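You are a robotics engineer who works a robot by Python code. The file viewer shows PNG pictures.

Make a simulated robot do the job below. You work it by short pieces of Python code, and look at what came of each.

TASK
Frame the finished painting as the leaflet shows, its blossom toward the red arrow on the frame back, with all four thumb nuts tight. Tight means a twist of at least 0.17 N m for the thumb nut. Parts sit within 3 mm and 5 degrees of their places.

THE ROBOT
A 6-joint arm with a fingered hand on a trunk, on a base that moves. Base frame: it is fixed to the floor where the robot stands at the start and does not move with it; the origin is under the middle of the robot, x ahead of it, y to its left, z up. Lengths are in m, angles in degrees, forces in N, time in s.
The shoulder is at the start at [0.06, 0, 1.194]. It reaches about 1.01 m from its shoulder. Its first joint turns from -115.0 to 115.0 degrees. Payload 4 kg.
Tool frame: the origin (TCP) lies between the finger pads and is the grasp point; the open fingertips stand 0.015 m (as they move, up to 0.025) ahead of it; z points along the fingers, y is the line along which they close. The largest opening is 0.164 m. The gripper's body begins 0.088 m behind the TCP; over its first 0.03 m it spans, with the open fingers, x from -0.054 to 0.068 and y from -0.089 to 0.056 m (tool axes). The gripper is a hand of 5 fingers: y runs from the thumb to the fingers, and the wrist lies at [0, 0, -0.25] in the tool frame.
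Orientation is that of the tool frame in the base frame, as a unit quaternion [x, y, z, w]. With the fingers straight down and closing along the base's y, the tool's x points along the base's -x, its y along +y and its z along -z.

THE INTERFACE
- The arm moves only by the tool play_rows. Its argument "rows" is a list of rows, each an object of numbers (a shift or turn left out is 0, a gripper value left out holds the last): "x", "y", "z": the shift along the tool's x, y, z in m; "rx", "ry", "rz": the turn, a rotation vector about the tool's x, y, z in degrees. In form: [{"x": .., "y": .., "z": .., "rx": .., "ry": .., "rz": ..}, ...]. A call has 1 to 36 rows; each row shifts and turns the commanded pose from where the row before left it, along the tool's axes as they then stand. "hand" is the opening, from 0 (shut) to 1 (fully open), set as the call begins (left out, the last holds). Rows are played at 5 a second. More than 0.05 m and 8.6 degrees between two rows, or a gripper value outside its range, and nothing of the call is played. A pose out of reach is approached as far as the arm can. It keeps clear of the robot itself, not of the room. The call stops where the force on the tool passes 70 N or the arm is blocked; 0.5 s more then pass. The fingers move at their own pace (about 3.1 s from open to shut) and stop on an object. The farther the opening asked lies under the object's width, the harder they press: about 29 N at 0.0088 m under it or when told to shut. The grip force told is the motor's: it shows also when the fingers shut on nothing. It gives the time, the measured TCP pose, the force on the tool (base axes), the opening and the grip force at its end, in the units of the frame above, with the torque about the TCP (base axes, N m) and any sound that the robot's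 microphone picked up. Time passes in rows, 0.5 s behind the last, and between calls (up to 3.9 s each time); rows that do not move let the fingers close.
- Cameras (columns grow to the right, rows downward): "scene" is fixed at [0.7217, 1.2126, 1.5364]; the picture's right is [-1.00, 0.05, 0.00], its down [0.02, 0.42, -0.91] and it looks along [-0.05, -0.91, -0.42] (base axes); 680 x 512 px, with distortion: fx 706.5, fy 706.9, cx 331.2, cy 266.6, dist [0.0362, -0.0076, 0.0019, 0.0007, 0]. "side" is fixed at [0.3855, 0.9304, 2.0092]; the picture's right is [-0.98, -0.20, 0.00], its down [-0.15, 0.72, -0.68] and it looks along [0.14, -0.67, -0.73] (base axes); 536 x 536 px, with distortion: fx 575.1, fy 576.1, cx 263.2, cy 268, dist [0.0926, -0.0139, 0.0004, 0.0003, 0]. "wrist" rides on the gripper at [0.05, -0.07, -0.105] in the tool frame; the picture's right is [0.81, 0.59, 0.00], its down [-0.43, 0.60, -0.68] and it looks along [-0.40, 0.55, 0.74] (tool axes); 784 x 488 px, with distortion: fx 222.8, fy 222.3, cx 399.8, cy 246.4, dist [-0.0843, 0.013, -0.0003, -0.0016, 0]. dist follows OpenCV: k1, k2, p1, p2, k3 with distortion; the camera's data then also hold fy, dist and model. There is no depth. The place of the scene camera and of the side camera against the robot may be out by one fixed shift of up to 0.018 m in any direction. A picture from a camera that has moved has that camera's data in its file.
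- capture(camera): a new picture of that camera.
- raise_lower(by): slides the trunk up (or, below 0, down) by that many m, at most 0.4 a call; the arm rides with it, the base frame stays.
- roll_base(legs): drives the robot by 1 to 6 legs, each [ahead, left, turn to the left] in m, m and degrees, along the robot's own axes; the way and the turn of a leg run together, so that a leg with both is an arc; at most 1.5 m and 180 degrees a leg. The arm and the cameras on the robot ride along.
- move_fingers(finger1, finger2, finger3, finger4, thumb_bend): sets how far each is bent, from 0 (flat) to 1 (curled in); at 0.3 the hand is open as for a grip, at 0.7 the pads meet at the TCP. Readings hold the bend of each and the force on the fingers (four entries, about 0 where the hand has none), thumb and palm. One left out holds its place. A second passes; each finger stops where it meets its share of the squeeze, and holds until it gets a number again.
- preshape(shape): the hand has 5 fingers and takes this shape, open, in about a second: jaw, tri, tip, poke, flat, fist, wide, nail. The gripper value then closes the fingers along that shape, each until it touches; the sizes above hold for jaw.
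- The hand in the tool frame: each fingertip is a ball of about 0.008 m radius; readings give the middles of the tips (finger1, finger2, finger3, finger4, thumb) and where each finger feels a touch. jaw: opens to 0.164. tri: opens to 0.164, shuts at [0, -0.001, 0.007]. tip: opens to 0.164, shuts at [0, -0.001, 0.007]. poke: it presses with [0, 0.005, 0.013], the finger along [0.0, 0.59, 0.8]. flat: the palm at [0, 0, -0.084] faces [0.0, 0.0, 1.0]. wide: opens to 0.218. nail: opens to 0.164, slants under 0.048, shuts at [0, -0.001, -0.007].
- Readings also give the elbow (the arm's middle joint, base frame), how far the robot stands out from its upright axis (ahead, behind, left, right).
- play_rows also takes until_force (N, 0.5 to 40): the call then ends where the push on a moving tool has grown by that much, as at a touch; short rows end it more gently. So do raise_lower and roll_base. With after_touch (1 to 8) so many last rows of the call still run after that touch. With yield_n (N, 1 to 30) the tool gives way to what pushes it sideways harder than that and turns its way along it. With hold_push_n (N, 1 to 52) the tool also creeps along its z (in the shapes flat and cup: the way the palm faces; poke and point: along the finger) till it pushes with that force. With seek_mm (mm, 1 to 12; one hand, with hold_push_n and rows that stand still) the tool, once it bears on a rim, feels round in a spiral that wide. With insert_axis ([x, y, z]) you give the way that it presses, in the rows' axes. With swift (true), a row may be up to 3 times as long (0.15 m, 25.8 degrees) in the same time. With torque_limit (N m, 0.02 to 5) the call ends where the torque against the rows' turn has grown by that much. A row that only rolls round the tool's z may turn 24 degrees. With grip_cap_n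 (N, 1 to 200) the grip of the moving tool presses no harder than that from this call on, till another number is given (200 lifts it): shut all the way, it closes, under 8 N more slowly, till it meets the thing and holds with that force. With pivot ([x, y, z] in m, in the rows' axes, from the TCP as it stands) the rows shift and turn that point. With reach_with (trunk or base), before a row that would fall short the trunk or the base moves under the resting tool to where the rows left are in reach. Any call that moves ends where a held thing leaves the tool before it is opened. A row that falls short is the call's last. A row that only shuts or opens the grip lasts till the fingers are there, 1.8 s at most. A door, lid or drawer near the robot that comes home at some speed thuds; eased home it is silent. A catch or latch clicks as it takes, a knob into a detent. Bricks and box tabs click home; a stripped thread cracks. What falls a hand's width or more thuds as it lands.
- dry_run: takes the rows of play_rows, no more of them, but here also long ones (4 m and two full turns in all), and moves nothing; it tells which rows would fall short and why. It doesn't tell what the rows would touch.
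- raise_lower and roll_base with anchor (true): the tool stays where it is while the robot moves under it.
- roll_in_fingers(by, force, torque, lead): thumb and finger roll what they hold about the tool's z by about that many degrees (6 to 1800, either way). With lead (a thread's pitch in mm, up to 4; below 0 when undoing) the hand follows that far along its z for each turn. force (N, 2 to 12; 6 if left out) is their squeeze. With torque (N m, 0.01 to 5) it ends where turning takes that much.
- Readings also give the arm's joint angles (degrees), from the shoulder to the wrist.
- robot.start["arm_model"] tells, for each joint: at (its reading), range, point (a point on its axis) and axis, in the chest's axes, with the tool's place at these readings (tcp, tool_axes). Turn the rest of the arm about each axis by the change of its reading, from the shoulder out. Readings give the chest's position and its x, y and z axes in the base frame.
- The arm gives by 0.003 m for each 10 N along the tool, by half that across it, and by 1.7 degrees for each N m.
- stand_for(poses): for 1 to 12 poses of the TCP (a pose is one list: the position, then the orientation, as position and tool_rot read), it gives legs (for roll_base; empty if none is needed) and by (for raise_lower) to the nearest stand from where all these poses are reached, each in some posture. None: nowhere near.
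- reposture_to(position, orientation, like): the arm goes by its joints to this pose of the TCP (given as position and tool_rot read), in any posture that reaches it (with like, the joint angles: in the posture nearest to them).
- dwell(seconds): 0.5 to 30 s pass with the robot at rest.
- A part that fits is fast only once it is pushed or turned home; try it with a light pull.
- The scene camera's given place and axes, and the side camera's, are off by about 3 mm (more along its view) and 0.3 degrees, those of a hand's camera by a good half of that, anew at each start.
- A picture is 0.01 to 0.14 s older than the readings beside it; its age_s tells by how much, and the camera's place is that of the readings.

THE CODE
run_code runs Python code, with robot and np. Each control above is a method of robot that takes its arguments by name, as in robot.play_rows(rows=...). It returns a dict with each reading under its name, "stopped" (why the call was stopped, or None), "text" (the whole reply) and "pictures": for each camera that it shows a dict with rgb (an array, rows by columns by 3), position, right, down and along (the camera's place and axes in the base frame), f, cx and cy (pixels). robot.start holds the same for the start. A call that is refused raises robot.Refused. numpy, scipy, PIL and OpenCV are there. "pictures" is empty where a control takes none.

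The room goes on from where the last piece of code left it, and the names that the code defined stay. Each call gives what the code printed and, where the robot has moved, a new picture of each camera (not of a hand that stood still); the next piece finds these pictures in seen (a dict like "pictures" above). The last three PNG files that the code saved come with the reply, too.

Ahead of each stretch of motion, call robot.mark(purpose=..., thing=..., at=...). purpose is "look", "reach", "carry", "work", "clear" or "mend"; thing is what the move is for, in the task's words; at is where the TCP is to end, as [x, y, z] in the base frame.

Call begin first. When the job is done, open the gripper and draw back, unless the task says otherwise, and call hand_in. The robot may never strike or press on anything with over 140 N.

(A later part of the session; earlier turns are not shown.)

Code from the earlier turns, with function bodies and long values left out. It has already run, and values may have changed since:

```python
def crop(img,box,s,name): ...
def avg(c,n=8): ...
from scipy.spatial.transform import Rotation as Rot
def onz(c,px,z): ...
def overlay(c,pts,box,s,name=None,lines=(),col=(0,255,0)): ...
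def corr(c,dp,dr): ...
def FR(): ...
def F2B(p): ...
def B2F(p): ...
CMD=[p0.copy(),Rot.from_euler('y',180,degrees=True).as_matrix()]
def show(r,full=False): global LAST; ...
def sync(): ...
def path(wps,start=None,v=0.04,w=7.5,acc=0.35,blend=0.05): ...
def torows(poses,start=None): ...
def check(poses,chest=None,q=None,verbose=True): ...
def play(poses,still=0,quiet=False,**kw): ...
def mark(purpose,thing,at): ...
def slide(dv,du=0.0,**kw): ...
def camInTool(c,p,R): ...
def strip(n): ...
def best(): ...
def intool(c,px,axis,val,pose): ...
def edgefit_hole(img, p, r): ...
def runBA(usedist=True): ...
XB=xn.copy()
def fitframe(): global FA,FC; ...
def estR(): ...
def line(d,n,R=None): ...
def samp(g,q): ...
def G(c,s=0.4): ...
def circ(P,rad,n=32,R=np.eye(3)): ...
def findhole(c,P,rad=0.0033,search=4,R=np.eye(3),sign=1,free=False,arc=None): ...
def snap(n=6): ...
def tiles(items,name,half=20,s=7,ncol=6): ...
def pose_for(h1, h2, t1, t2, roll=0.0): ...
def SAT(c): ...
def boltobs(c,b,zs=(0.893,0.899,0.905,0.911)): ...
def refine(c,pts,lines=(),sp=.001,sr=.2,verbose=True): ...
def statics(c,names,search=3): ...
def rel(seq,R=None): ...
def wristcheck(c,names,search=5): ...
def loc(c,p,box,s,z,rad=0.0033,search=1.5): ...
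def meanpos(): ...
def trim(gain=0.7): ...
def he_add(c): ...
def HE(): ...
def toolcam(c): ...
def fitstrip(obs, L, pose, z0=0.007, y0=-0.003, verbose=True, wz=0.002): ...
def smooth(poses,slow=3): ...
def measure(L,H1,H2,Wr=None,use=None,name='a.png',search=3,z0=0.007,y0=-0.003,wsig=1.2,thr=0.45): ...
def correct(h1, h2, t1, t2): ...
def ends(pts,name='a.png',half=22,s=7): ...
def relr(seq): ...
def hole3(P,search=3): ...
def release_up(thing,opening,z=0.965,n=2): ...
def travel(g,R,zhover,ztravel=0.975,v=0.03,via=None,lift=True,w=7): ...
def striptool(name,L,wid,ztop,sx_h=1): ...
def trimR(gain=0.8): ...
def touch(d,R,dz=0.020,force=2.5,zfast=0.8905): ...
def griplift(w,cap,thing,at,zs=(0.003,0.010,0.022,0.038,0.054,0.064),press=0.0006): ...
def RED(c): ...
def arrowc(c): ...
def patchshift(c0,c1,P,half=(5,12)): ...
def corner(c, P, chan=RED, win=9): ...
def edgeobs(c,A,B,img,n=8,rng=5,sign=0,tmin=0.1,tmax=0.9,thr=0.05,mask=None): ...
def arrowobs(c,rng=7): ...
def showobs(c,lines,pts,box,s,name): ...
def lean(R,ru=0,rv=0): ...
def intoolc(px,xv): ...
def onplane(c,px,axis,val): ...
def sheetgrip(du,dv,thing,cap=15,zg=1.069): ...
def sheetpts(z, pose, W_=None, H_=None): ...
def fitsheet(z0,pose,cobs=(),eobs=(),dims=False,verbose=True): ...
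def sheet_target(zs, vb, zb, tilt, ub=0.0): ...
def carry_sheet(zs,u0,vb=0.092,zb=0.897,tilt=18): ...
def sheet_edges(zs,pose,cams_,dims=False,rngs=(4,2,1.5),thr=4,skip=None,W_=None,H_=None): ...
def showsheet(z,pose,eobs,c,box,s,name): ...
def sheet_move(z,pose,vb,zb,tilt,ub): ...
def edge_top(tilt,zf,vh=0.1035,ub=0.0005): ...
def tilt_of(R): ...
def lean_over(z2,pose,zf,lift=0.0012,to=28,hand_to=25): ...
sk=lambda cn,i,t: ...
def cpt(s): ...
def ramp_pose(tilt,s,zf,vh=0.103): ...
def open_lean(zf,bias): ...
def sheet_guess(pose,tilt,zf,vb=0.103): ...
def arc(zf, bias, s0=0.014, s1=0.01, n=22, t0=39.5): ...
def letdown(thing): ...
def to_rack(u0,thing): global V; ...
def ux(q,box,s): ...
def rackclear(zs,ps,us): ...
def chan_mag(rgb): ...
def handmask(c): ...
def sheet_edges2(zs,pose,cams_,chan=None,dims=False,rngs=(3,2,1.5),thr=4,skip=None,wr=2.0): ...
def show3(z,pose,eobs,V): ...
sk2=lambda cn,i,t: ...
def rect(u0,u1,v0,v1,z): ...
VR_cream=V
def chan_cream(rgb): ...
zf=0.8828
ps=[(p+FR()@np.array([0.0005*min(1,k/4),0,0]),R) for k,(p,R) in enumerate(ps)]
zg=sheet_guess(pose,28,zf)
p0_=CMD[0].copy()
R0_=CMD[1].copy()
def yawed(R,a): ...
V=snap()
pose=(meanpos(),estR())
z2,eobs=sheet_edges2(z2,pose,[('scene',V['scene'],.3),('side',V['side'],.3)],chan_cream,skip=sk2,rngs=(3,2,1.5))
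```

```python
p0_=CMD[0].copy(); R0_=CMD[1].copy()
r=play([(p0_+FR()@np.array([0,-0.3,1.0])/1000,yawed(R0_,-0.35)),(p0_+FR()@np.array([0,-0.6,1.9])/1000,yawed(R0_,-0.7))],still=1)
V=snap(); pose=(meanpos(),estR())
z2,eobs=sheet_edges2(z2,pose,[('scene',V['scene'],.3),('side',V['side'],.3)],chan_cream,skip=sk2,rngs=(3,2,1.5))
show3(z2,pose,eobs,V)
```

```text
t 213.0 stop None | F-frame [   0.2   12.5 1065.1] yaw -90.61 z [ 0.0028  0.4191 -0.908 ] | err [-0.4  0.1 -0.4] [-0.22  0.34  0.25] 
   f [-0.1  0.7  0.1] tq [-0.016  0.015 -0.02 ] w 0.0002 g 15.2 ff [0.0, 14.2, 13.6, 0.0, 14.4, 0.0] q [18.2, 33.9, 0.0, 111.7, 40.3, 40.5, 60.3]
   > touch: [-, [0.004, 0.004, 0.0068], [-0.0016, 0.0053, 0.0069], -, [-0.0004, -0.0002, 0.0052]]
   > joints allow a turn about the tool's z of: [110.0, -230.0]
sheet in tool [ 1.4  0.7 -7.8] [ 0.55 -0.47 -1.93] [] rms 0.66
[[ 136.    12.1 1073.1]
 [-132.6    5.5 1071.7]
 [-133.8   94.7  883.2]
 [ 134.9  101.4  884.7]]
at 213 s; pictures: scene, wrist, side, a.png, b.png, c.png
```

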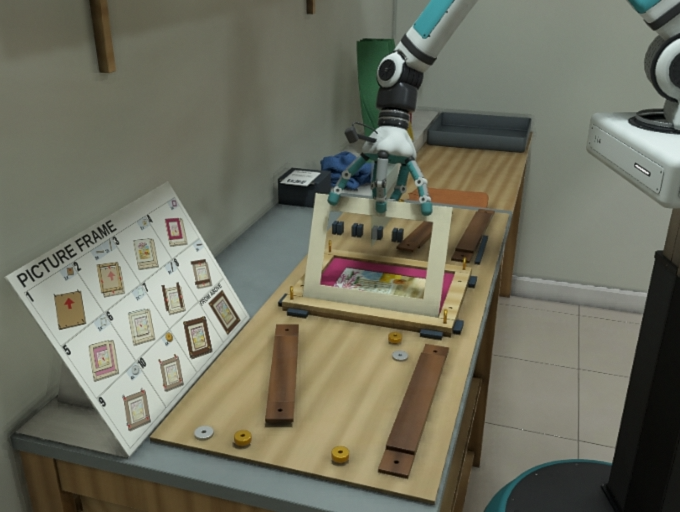

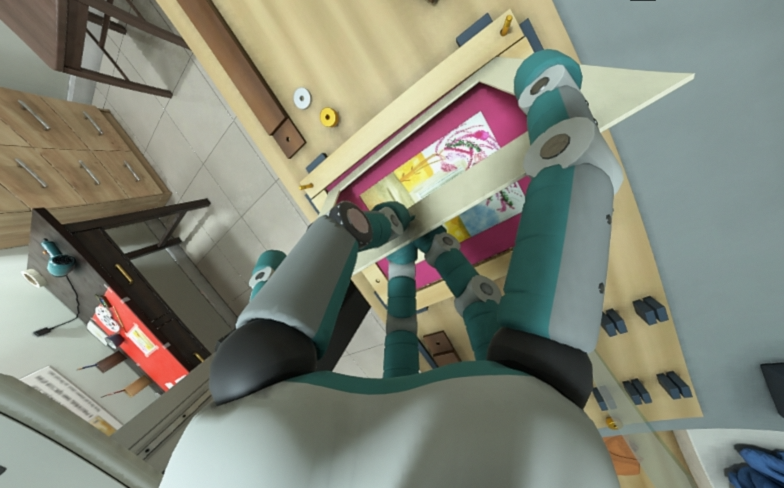

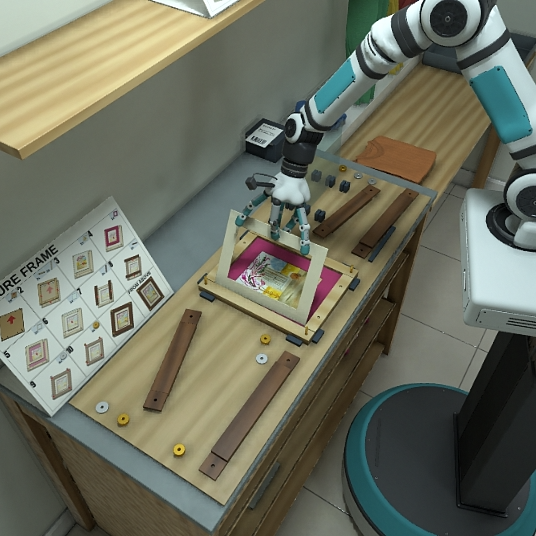

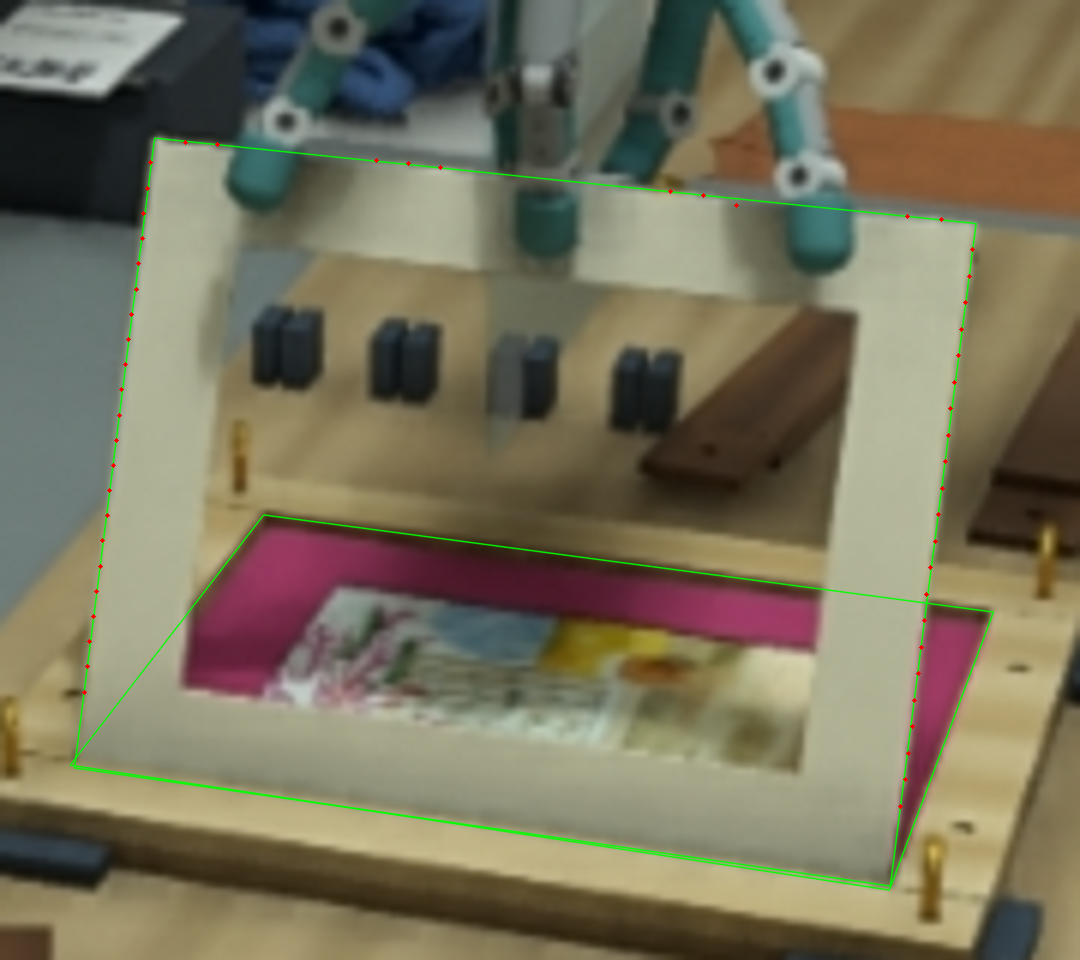

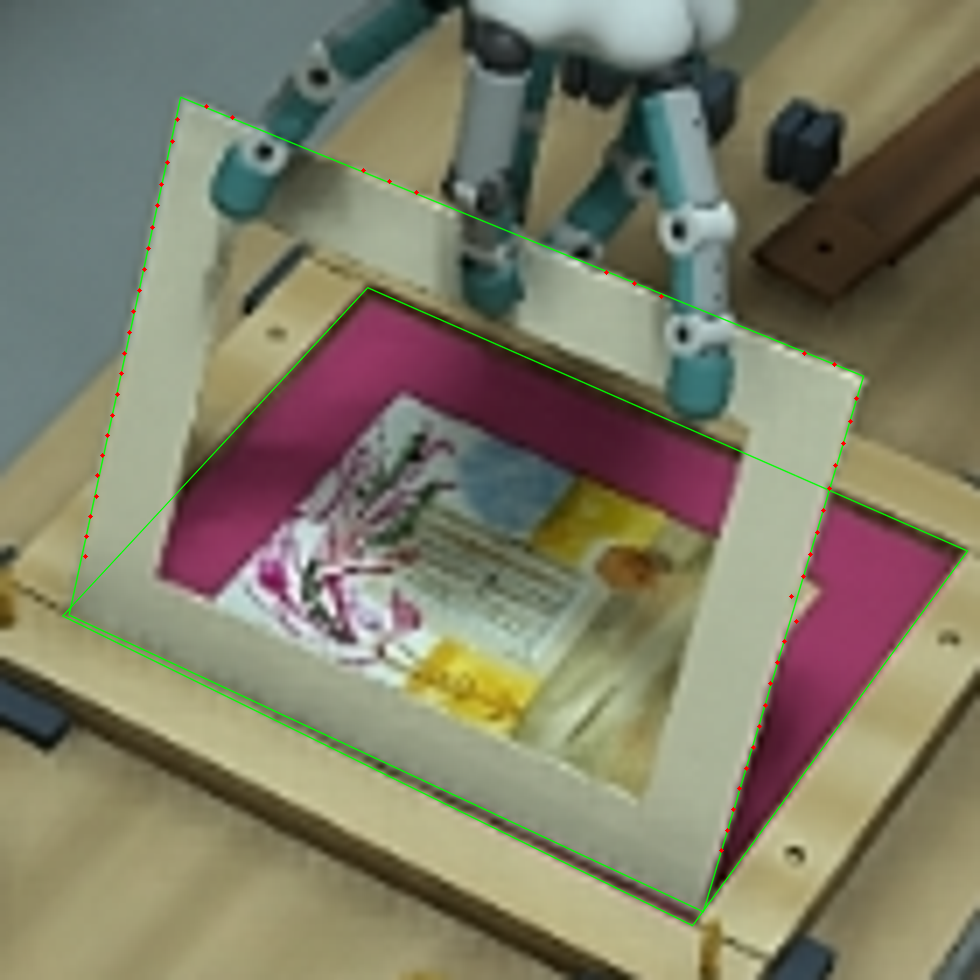

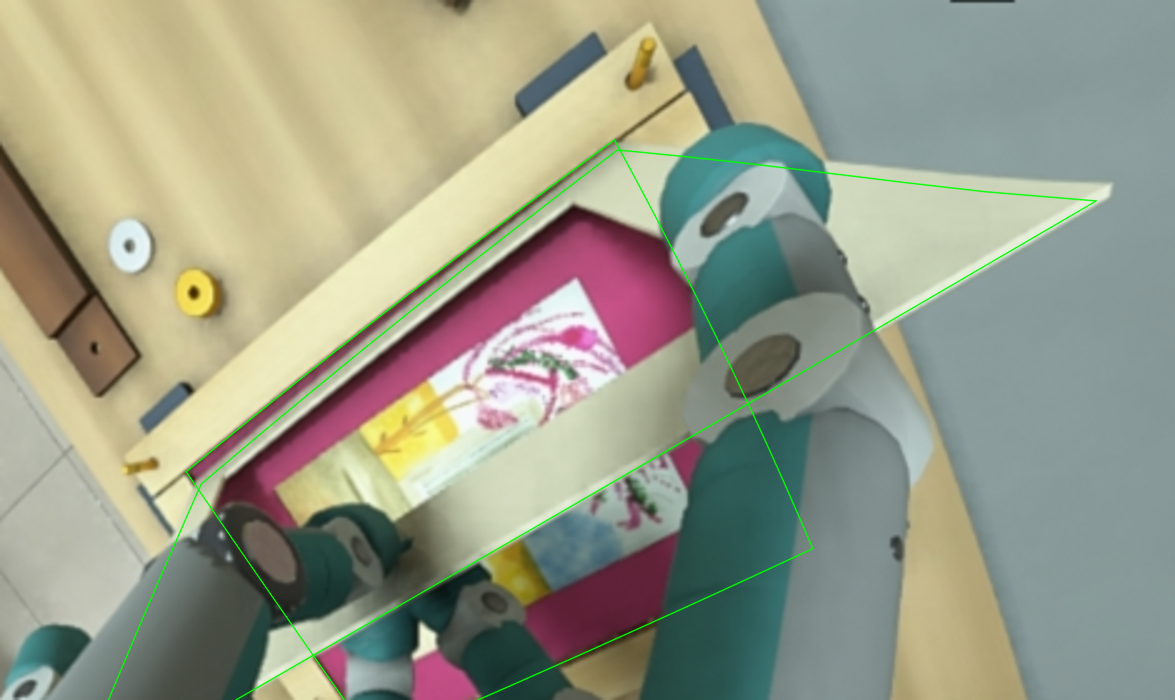

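```python
zf=0.8835
bias=CMD[0]-pose[0]; off=FR()@np.array([0,-0.0055,0])
play(open_lean(zf,bias+off),hand=0.10/0.164)
V=snap(); pose=(meanpos(),estR())
zg=sheet_guess(pose,39.5,zf,vb=0.098)
z2,eobs=sheet_edges2(zg,pose,[('scene',V['scene'],.3),('side',V['side'],.3)],chan_cream,skip=sk2,rngs=(4,2,1.5))
showsheet(z2,pose,eobs,V['scene'],(290,170,470,330),6,'a.png'); showsheet(z2,pose,eobs,V['side'],(205,195,345,335),7,'b.png')
```

```text
shift in tool [-0.3 11.8  7. ]
t 217.6 stop None | F-frame [  -0.     6.3 1053.6] yaw -90.11 z [-0.0065  0.4254 -0.905 ] | err [-0.3  1.6 -0.6] [0.18 0.38 0.07] 
   f [-0.3  0.1  0.1] tq [-0.025 -0.02  -0.01 ] w 0.0997 g 0.1 ff [0.0, 0.1, 0.1, 0.0, 0.0, 0.0] q [19.3, 35.6, 0.0, 111.2, 41.1, 40.6, 57.9]
   > joints allow a turn about the tool's z of: [110.0, -230.0]
sheet in tool [-0.5 40.5 -5.5] [15.26  0.18 -0.4 ] [] rms 0.72
[[ 133.9  -32.6 1041.9]
 [-134.8  -33.8 1041.8]
 [-135.4  101.6  883.3]
 [ 133.3  102.9  883.3]]
at 218 s; pictures: scene, wrist, side, a.png, b.png
```

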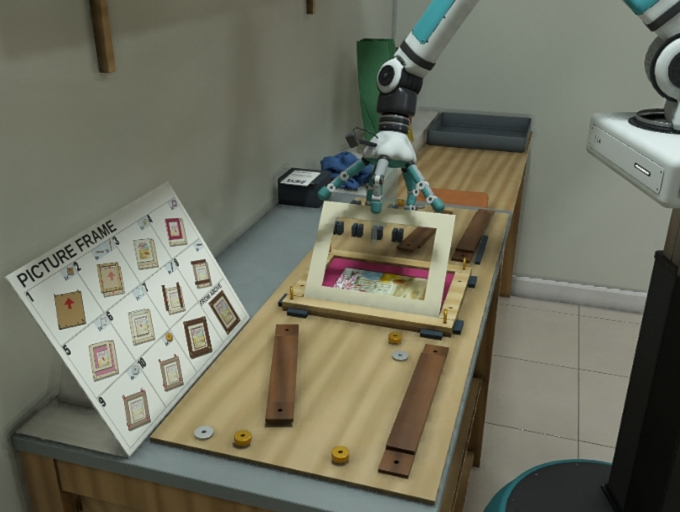

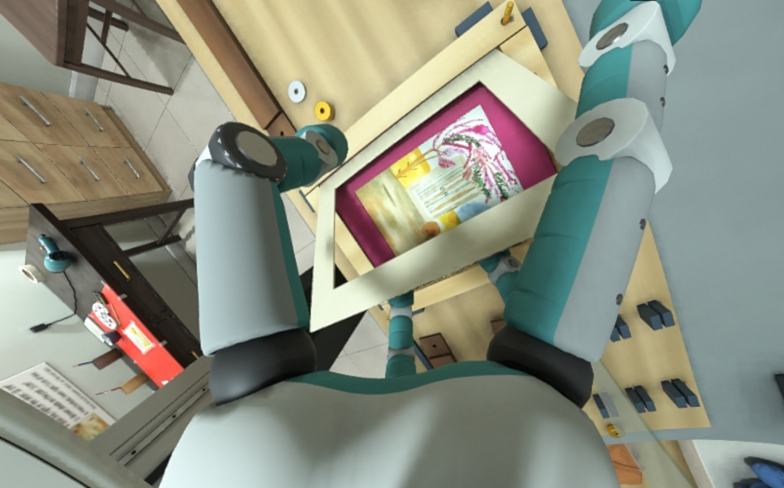

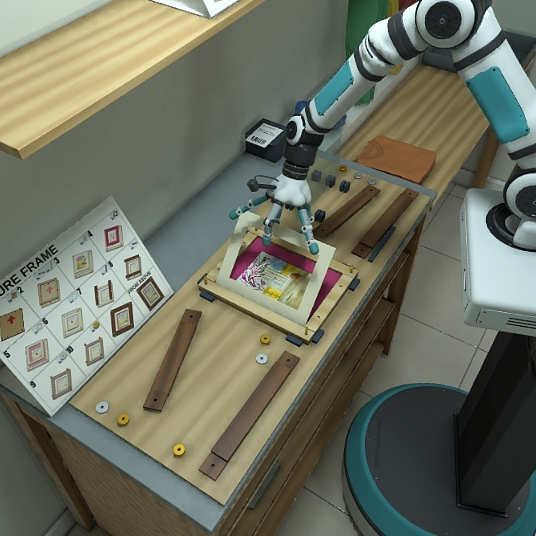

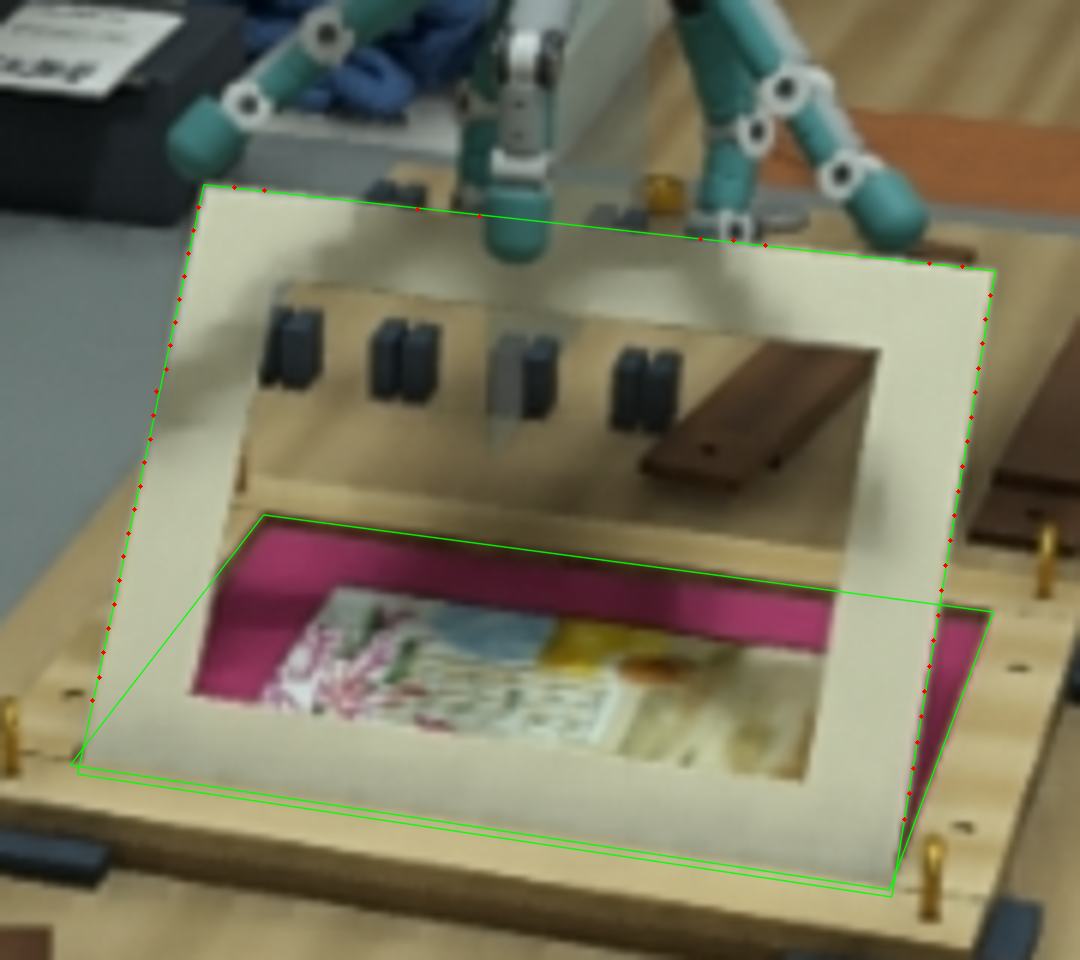

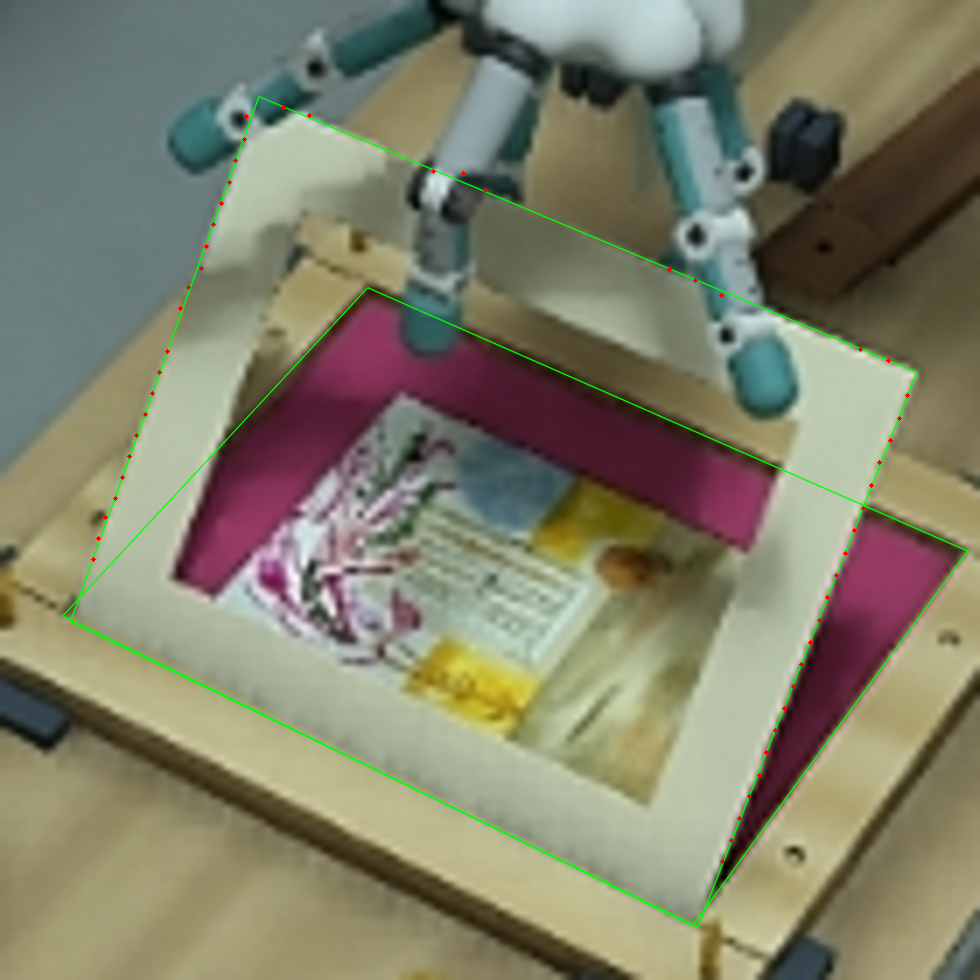

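```python
def arc(zf,bias,s0=0.014,s1=0.010,n=22,t0=39.5,zend=0.9012):
    for t1 in np.arange(70,89,0.1):
        p,R=ramp_pose(t1,s1,zf)
        if (p+R@np.array([0,0.0465,0.0068]))[2]<zend: break
    f=np.linspace(0,1,n+1)[1:]; f=0.35*f+0.65*(3*f**2-2*f**3); print('end tilt',t1)
    ps=[ramp_pose(t0+(t1-t0)*a,s0+(s1-s0)*a,zf) for a in f]
    return [(p+bias,R) for p,R in ps]
print(np.round((ramp_pose(40.8,0.0128,zf)[0]-pose[0])@FR()*1000,1))
bias=FR()@np.array([0.0,0.0005,-0.0012])
r=play(arc(zf,bias,s0=0.0128,t0=40.8))
V=snap(); pose=(meanpos(),estR())
crop(V['side']['rgb'],(195,205,365,350),6,'a.png')
if not r['stopped']:
    letdown('cream mat')
    V=snap(); pose=(meanpos(),estR())
    crop(V['side']['rgb'],(195,205,365,350),6,'b.png'); crop(V['scene']['rgb'],(275,225,485,345),5,'c.png')
```

```text
[-0.1  0.4 -1.9]
end tilt 81.89999999999932
t 222.4 stop None | F-frame [ -0.2 -63.6 923.2] yaw -90.11 z [-0.0065  0.4254 -0.905 ] | err [-0.2  1.1 -2.3] [0.18 0.38 0.07] 
   f [-0.4 -0.6  0.4] tq [0.002 0.022 0.01 ] w 0.0997 g 0.1 ff [0.1, 0.1, 0.5, 0.0, 0.0, 0.0] q [27.3, 53.6, 0.0, 104.5, 47.7, 35.1, 40.6]
   > touch: [-, -, [-0.0339, 0.055, 0.0109], -, -]
   > joints allow a turn about the tool's z of: [130.0, -210.0]
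t 224.2 stop None | F-frame [ -1.3 -76.8 925.3] yaw -90.05 z [-0.0023  0.4243 -0.9055] | err [-1.3  1.9 -0.2] [0.11 0.14 0.02] 
   f [-0.2  1.2  4.2] tq [-0.16  -0.029  0.   ] w 0.0986 g 0.0 ff [0.1, 2.6, 1.9, 0.1, 0.0, 0.0] q [28.8, 53.4, 0.0, 104.4, 46.3, 35.5, 40.4]
   > touch: [-, [0.0311, 0.0498, 0.016], [-0.0303, 0.0501, 0.0159], -, -]
   > joints allow a turn about the tool's z of: [130.0, -210.0]
at 224 s; pictures: scene, wrist, side, a.png, b.png, c.png
```

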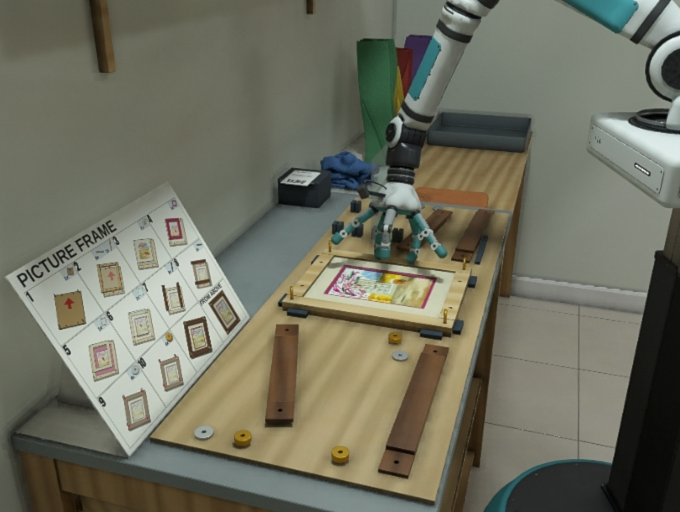

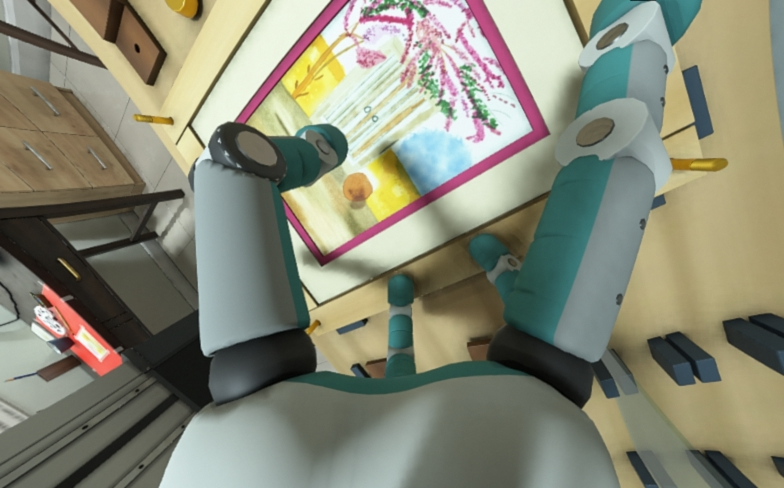

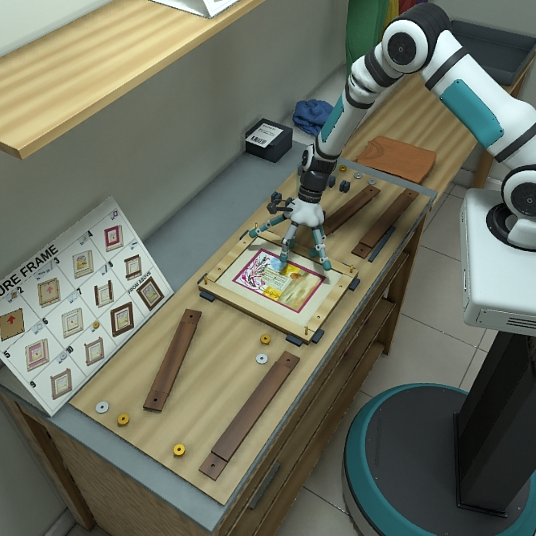

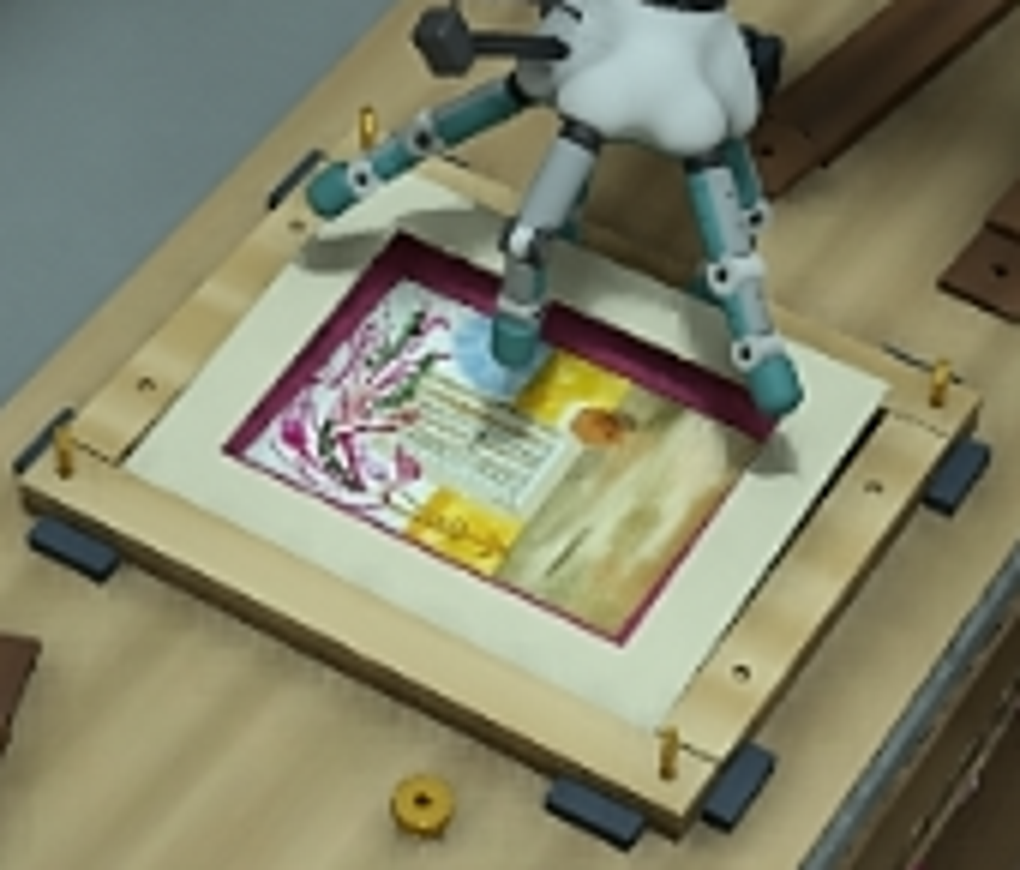

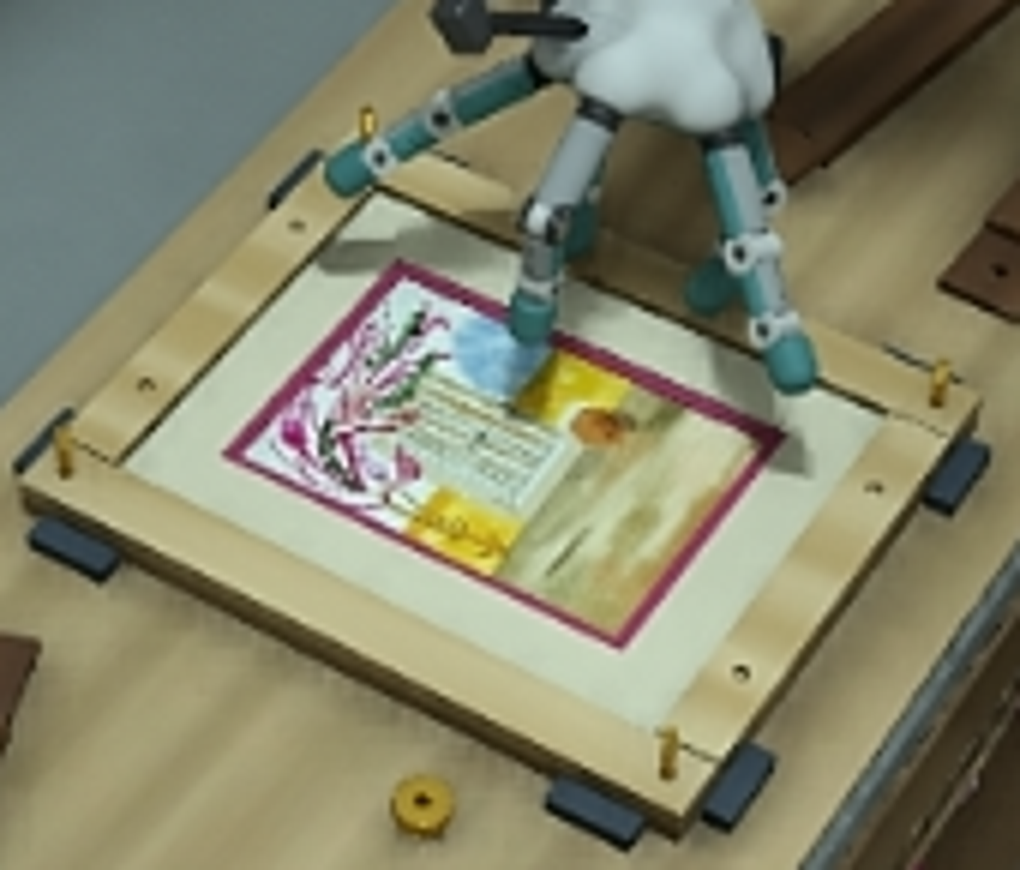

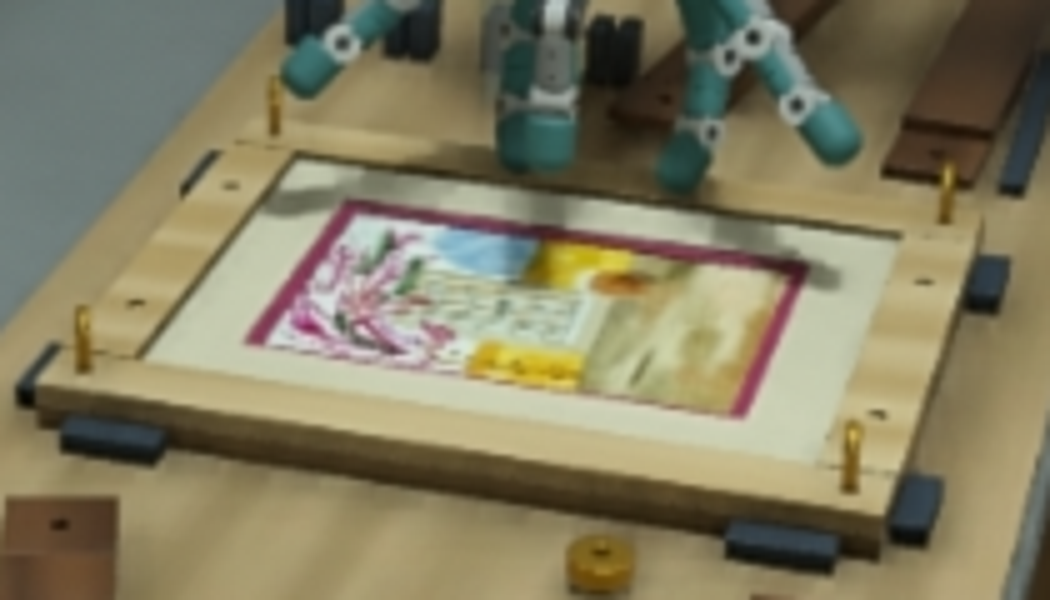

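```python
for q in [(822,720),(920,675),(1020,630)]:
    print(np.round(B2F(onz(VR_cream['wrist'],ux(q,(200,0),3),1.076))*1000,1))
def rectv(u0,u1,v0=-.2285,v1=-.496,z0=.869,z1=1.077): return [F2B(a) for a in [(u0,v0,z0),(u1,v0,z1),(u1,v1,z1),(u0,v1,z0),(u0,v0,z0)]]
overlay(VR_cream['wrist'],[],(200,0,784,330),3,'a.png',lines=[rectv(.079,.087)])
overlay(VR_cream['side'],[],(270,100,380,240),7,'b.png',lines=[rectv(.079,.087)])
overlay(VR_cream['scene'],[],(350,120,440,260),7,'c.png',lines=[rectv(.079,.087)]);
```

```text
[  84.8 -332.1 1076. ]
[  85.7 -306.  1076. ]
[  87.  -281.3 1076. ]
at 224 s; pictures: a.png, b.png, c.png
```

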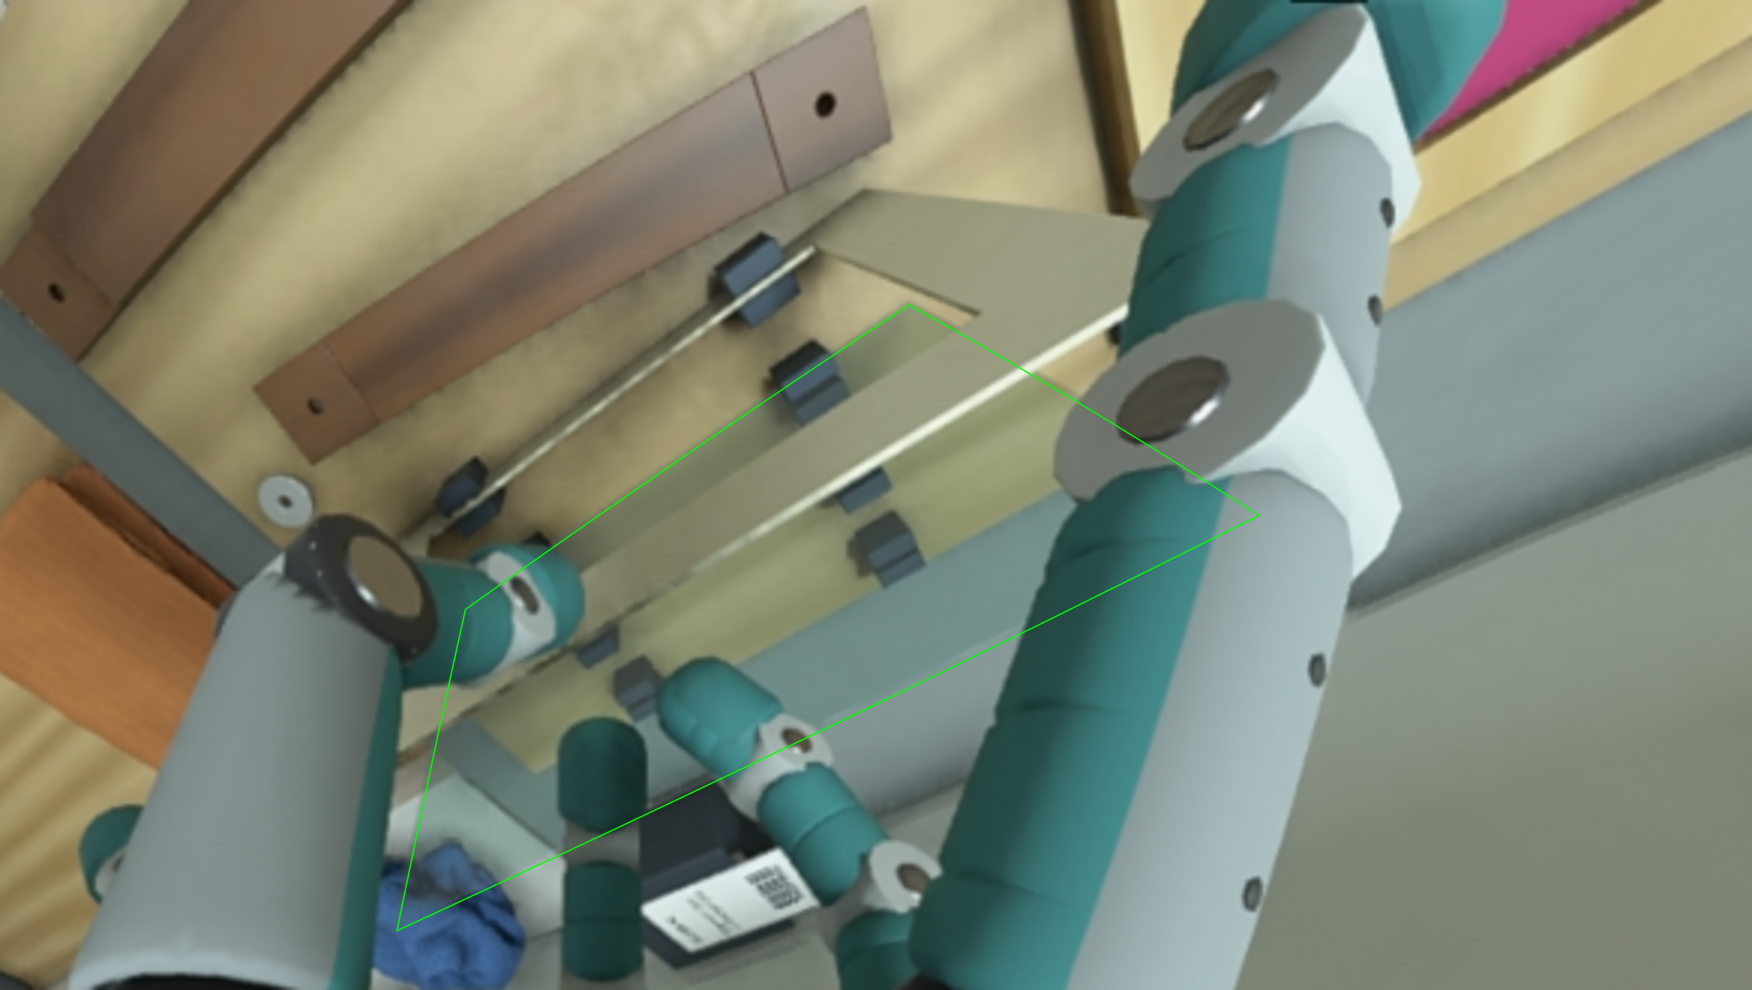

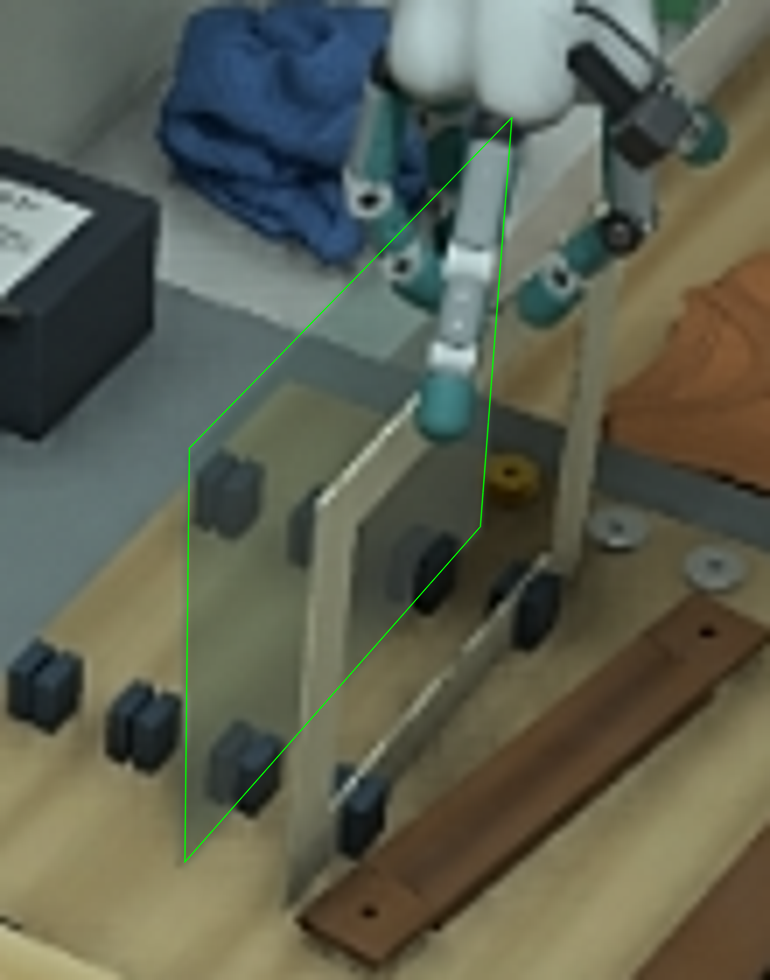

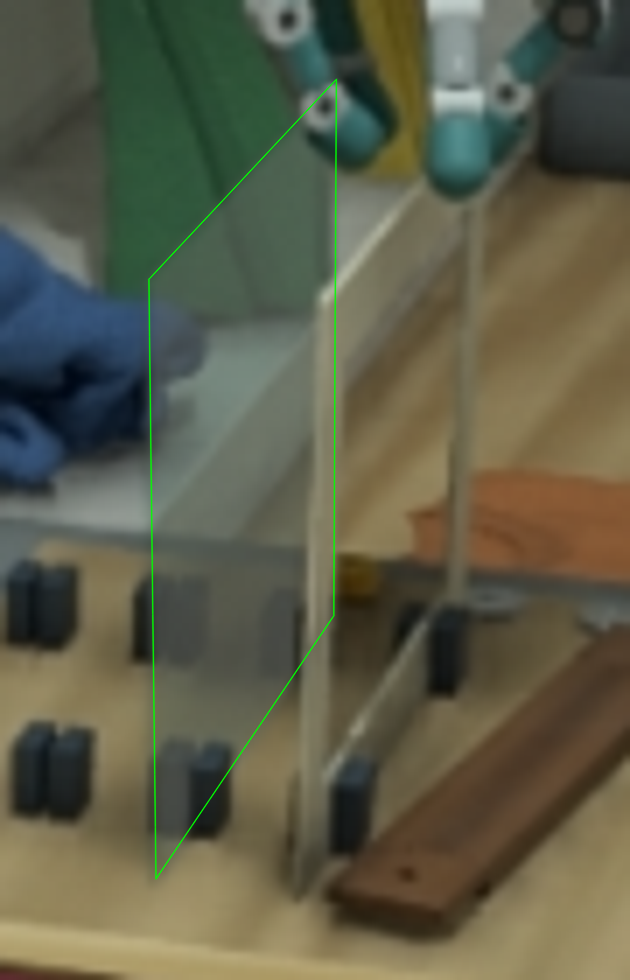

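```python
Tc,zt=to_rack(0.086,'pane')
BG=snap(); BG['scene']=corr(avg('scene',8),XB[0:3]+XB[3:6],XB[6:9]); BG['side']=corr(avg('side',8),XB[0:3]+XB[9:12],XB[12:15])
crop(BG['side']['rgb'],(195,205,365,350),6,'b.png'); crop(BG['scene']['rgb'],(275,225,485,345),5,'c.png')
```

```text
ik: maxerr 0.000 min [ 19.  30.   0.  81.   0.  33. -23.] max [ 44.  52.   0. 109.  46.  55.  47.] step [3. 4. 0. 3. 7. 2. 7.] n 23
tip clearance 0.029
t 229.4 stop None | F-frame [  86.2 -363.4 1100.5] yaw 0.15 z [-0.0033  0.0023 -1.    ] | err [ 0.2 -1.9 -4.5] [0.13 0.19 0.15] 
   f [ 0.2 -0.2 -0.2] tq [-0.013  0.006 -0.02 ] w 0.0236 g 0.0 ff [0.0, 0.0, 0.1, 0.1, 0.1, 0.0] q [44.1, 45.1, 0.0, 80.2, 0.0, 54.8, -23.7]
   > joints allow a turn about the tool's z of: [190.0, -150.0]
at 229 s; pictures: scene, wrist, side, a.png, b.png, c.png
```

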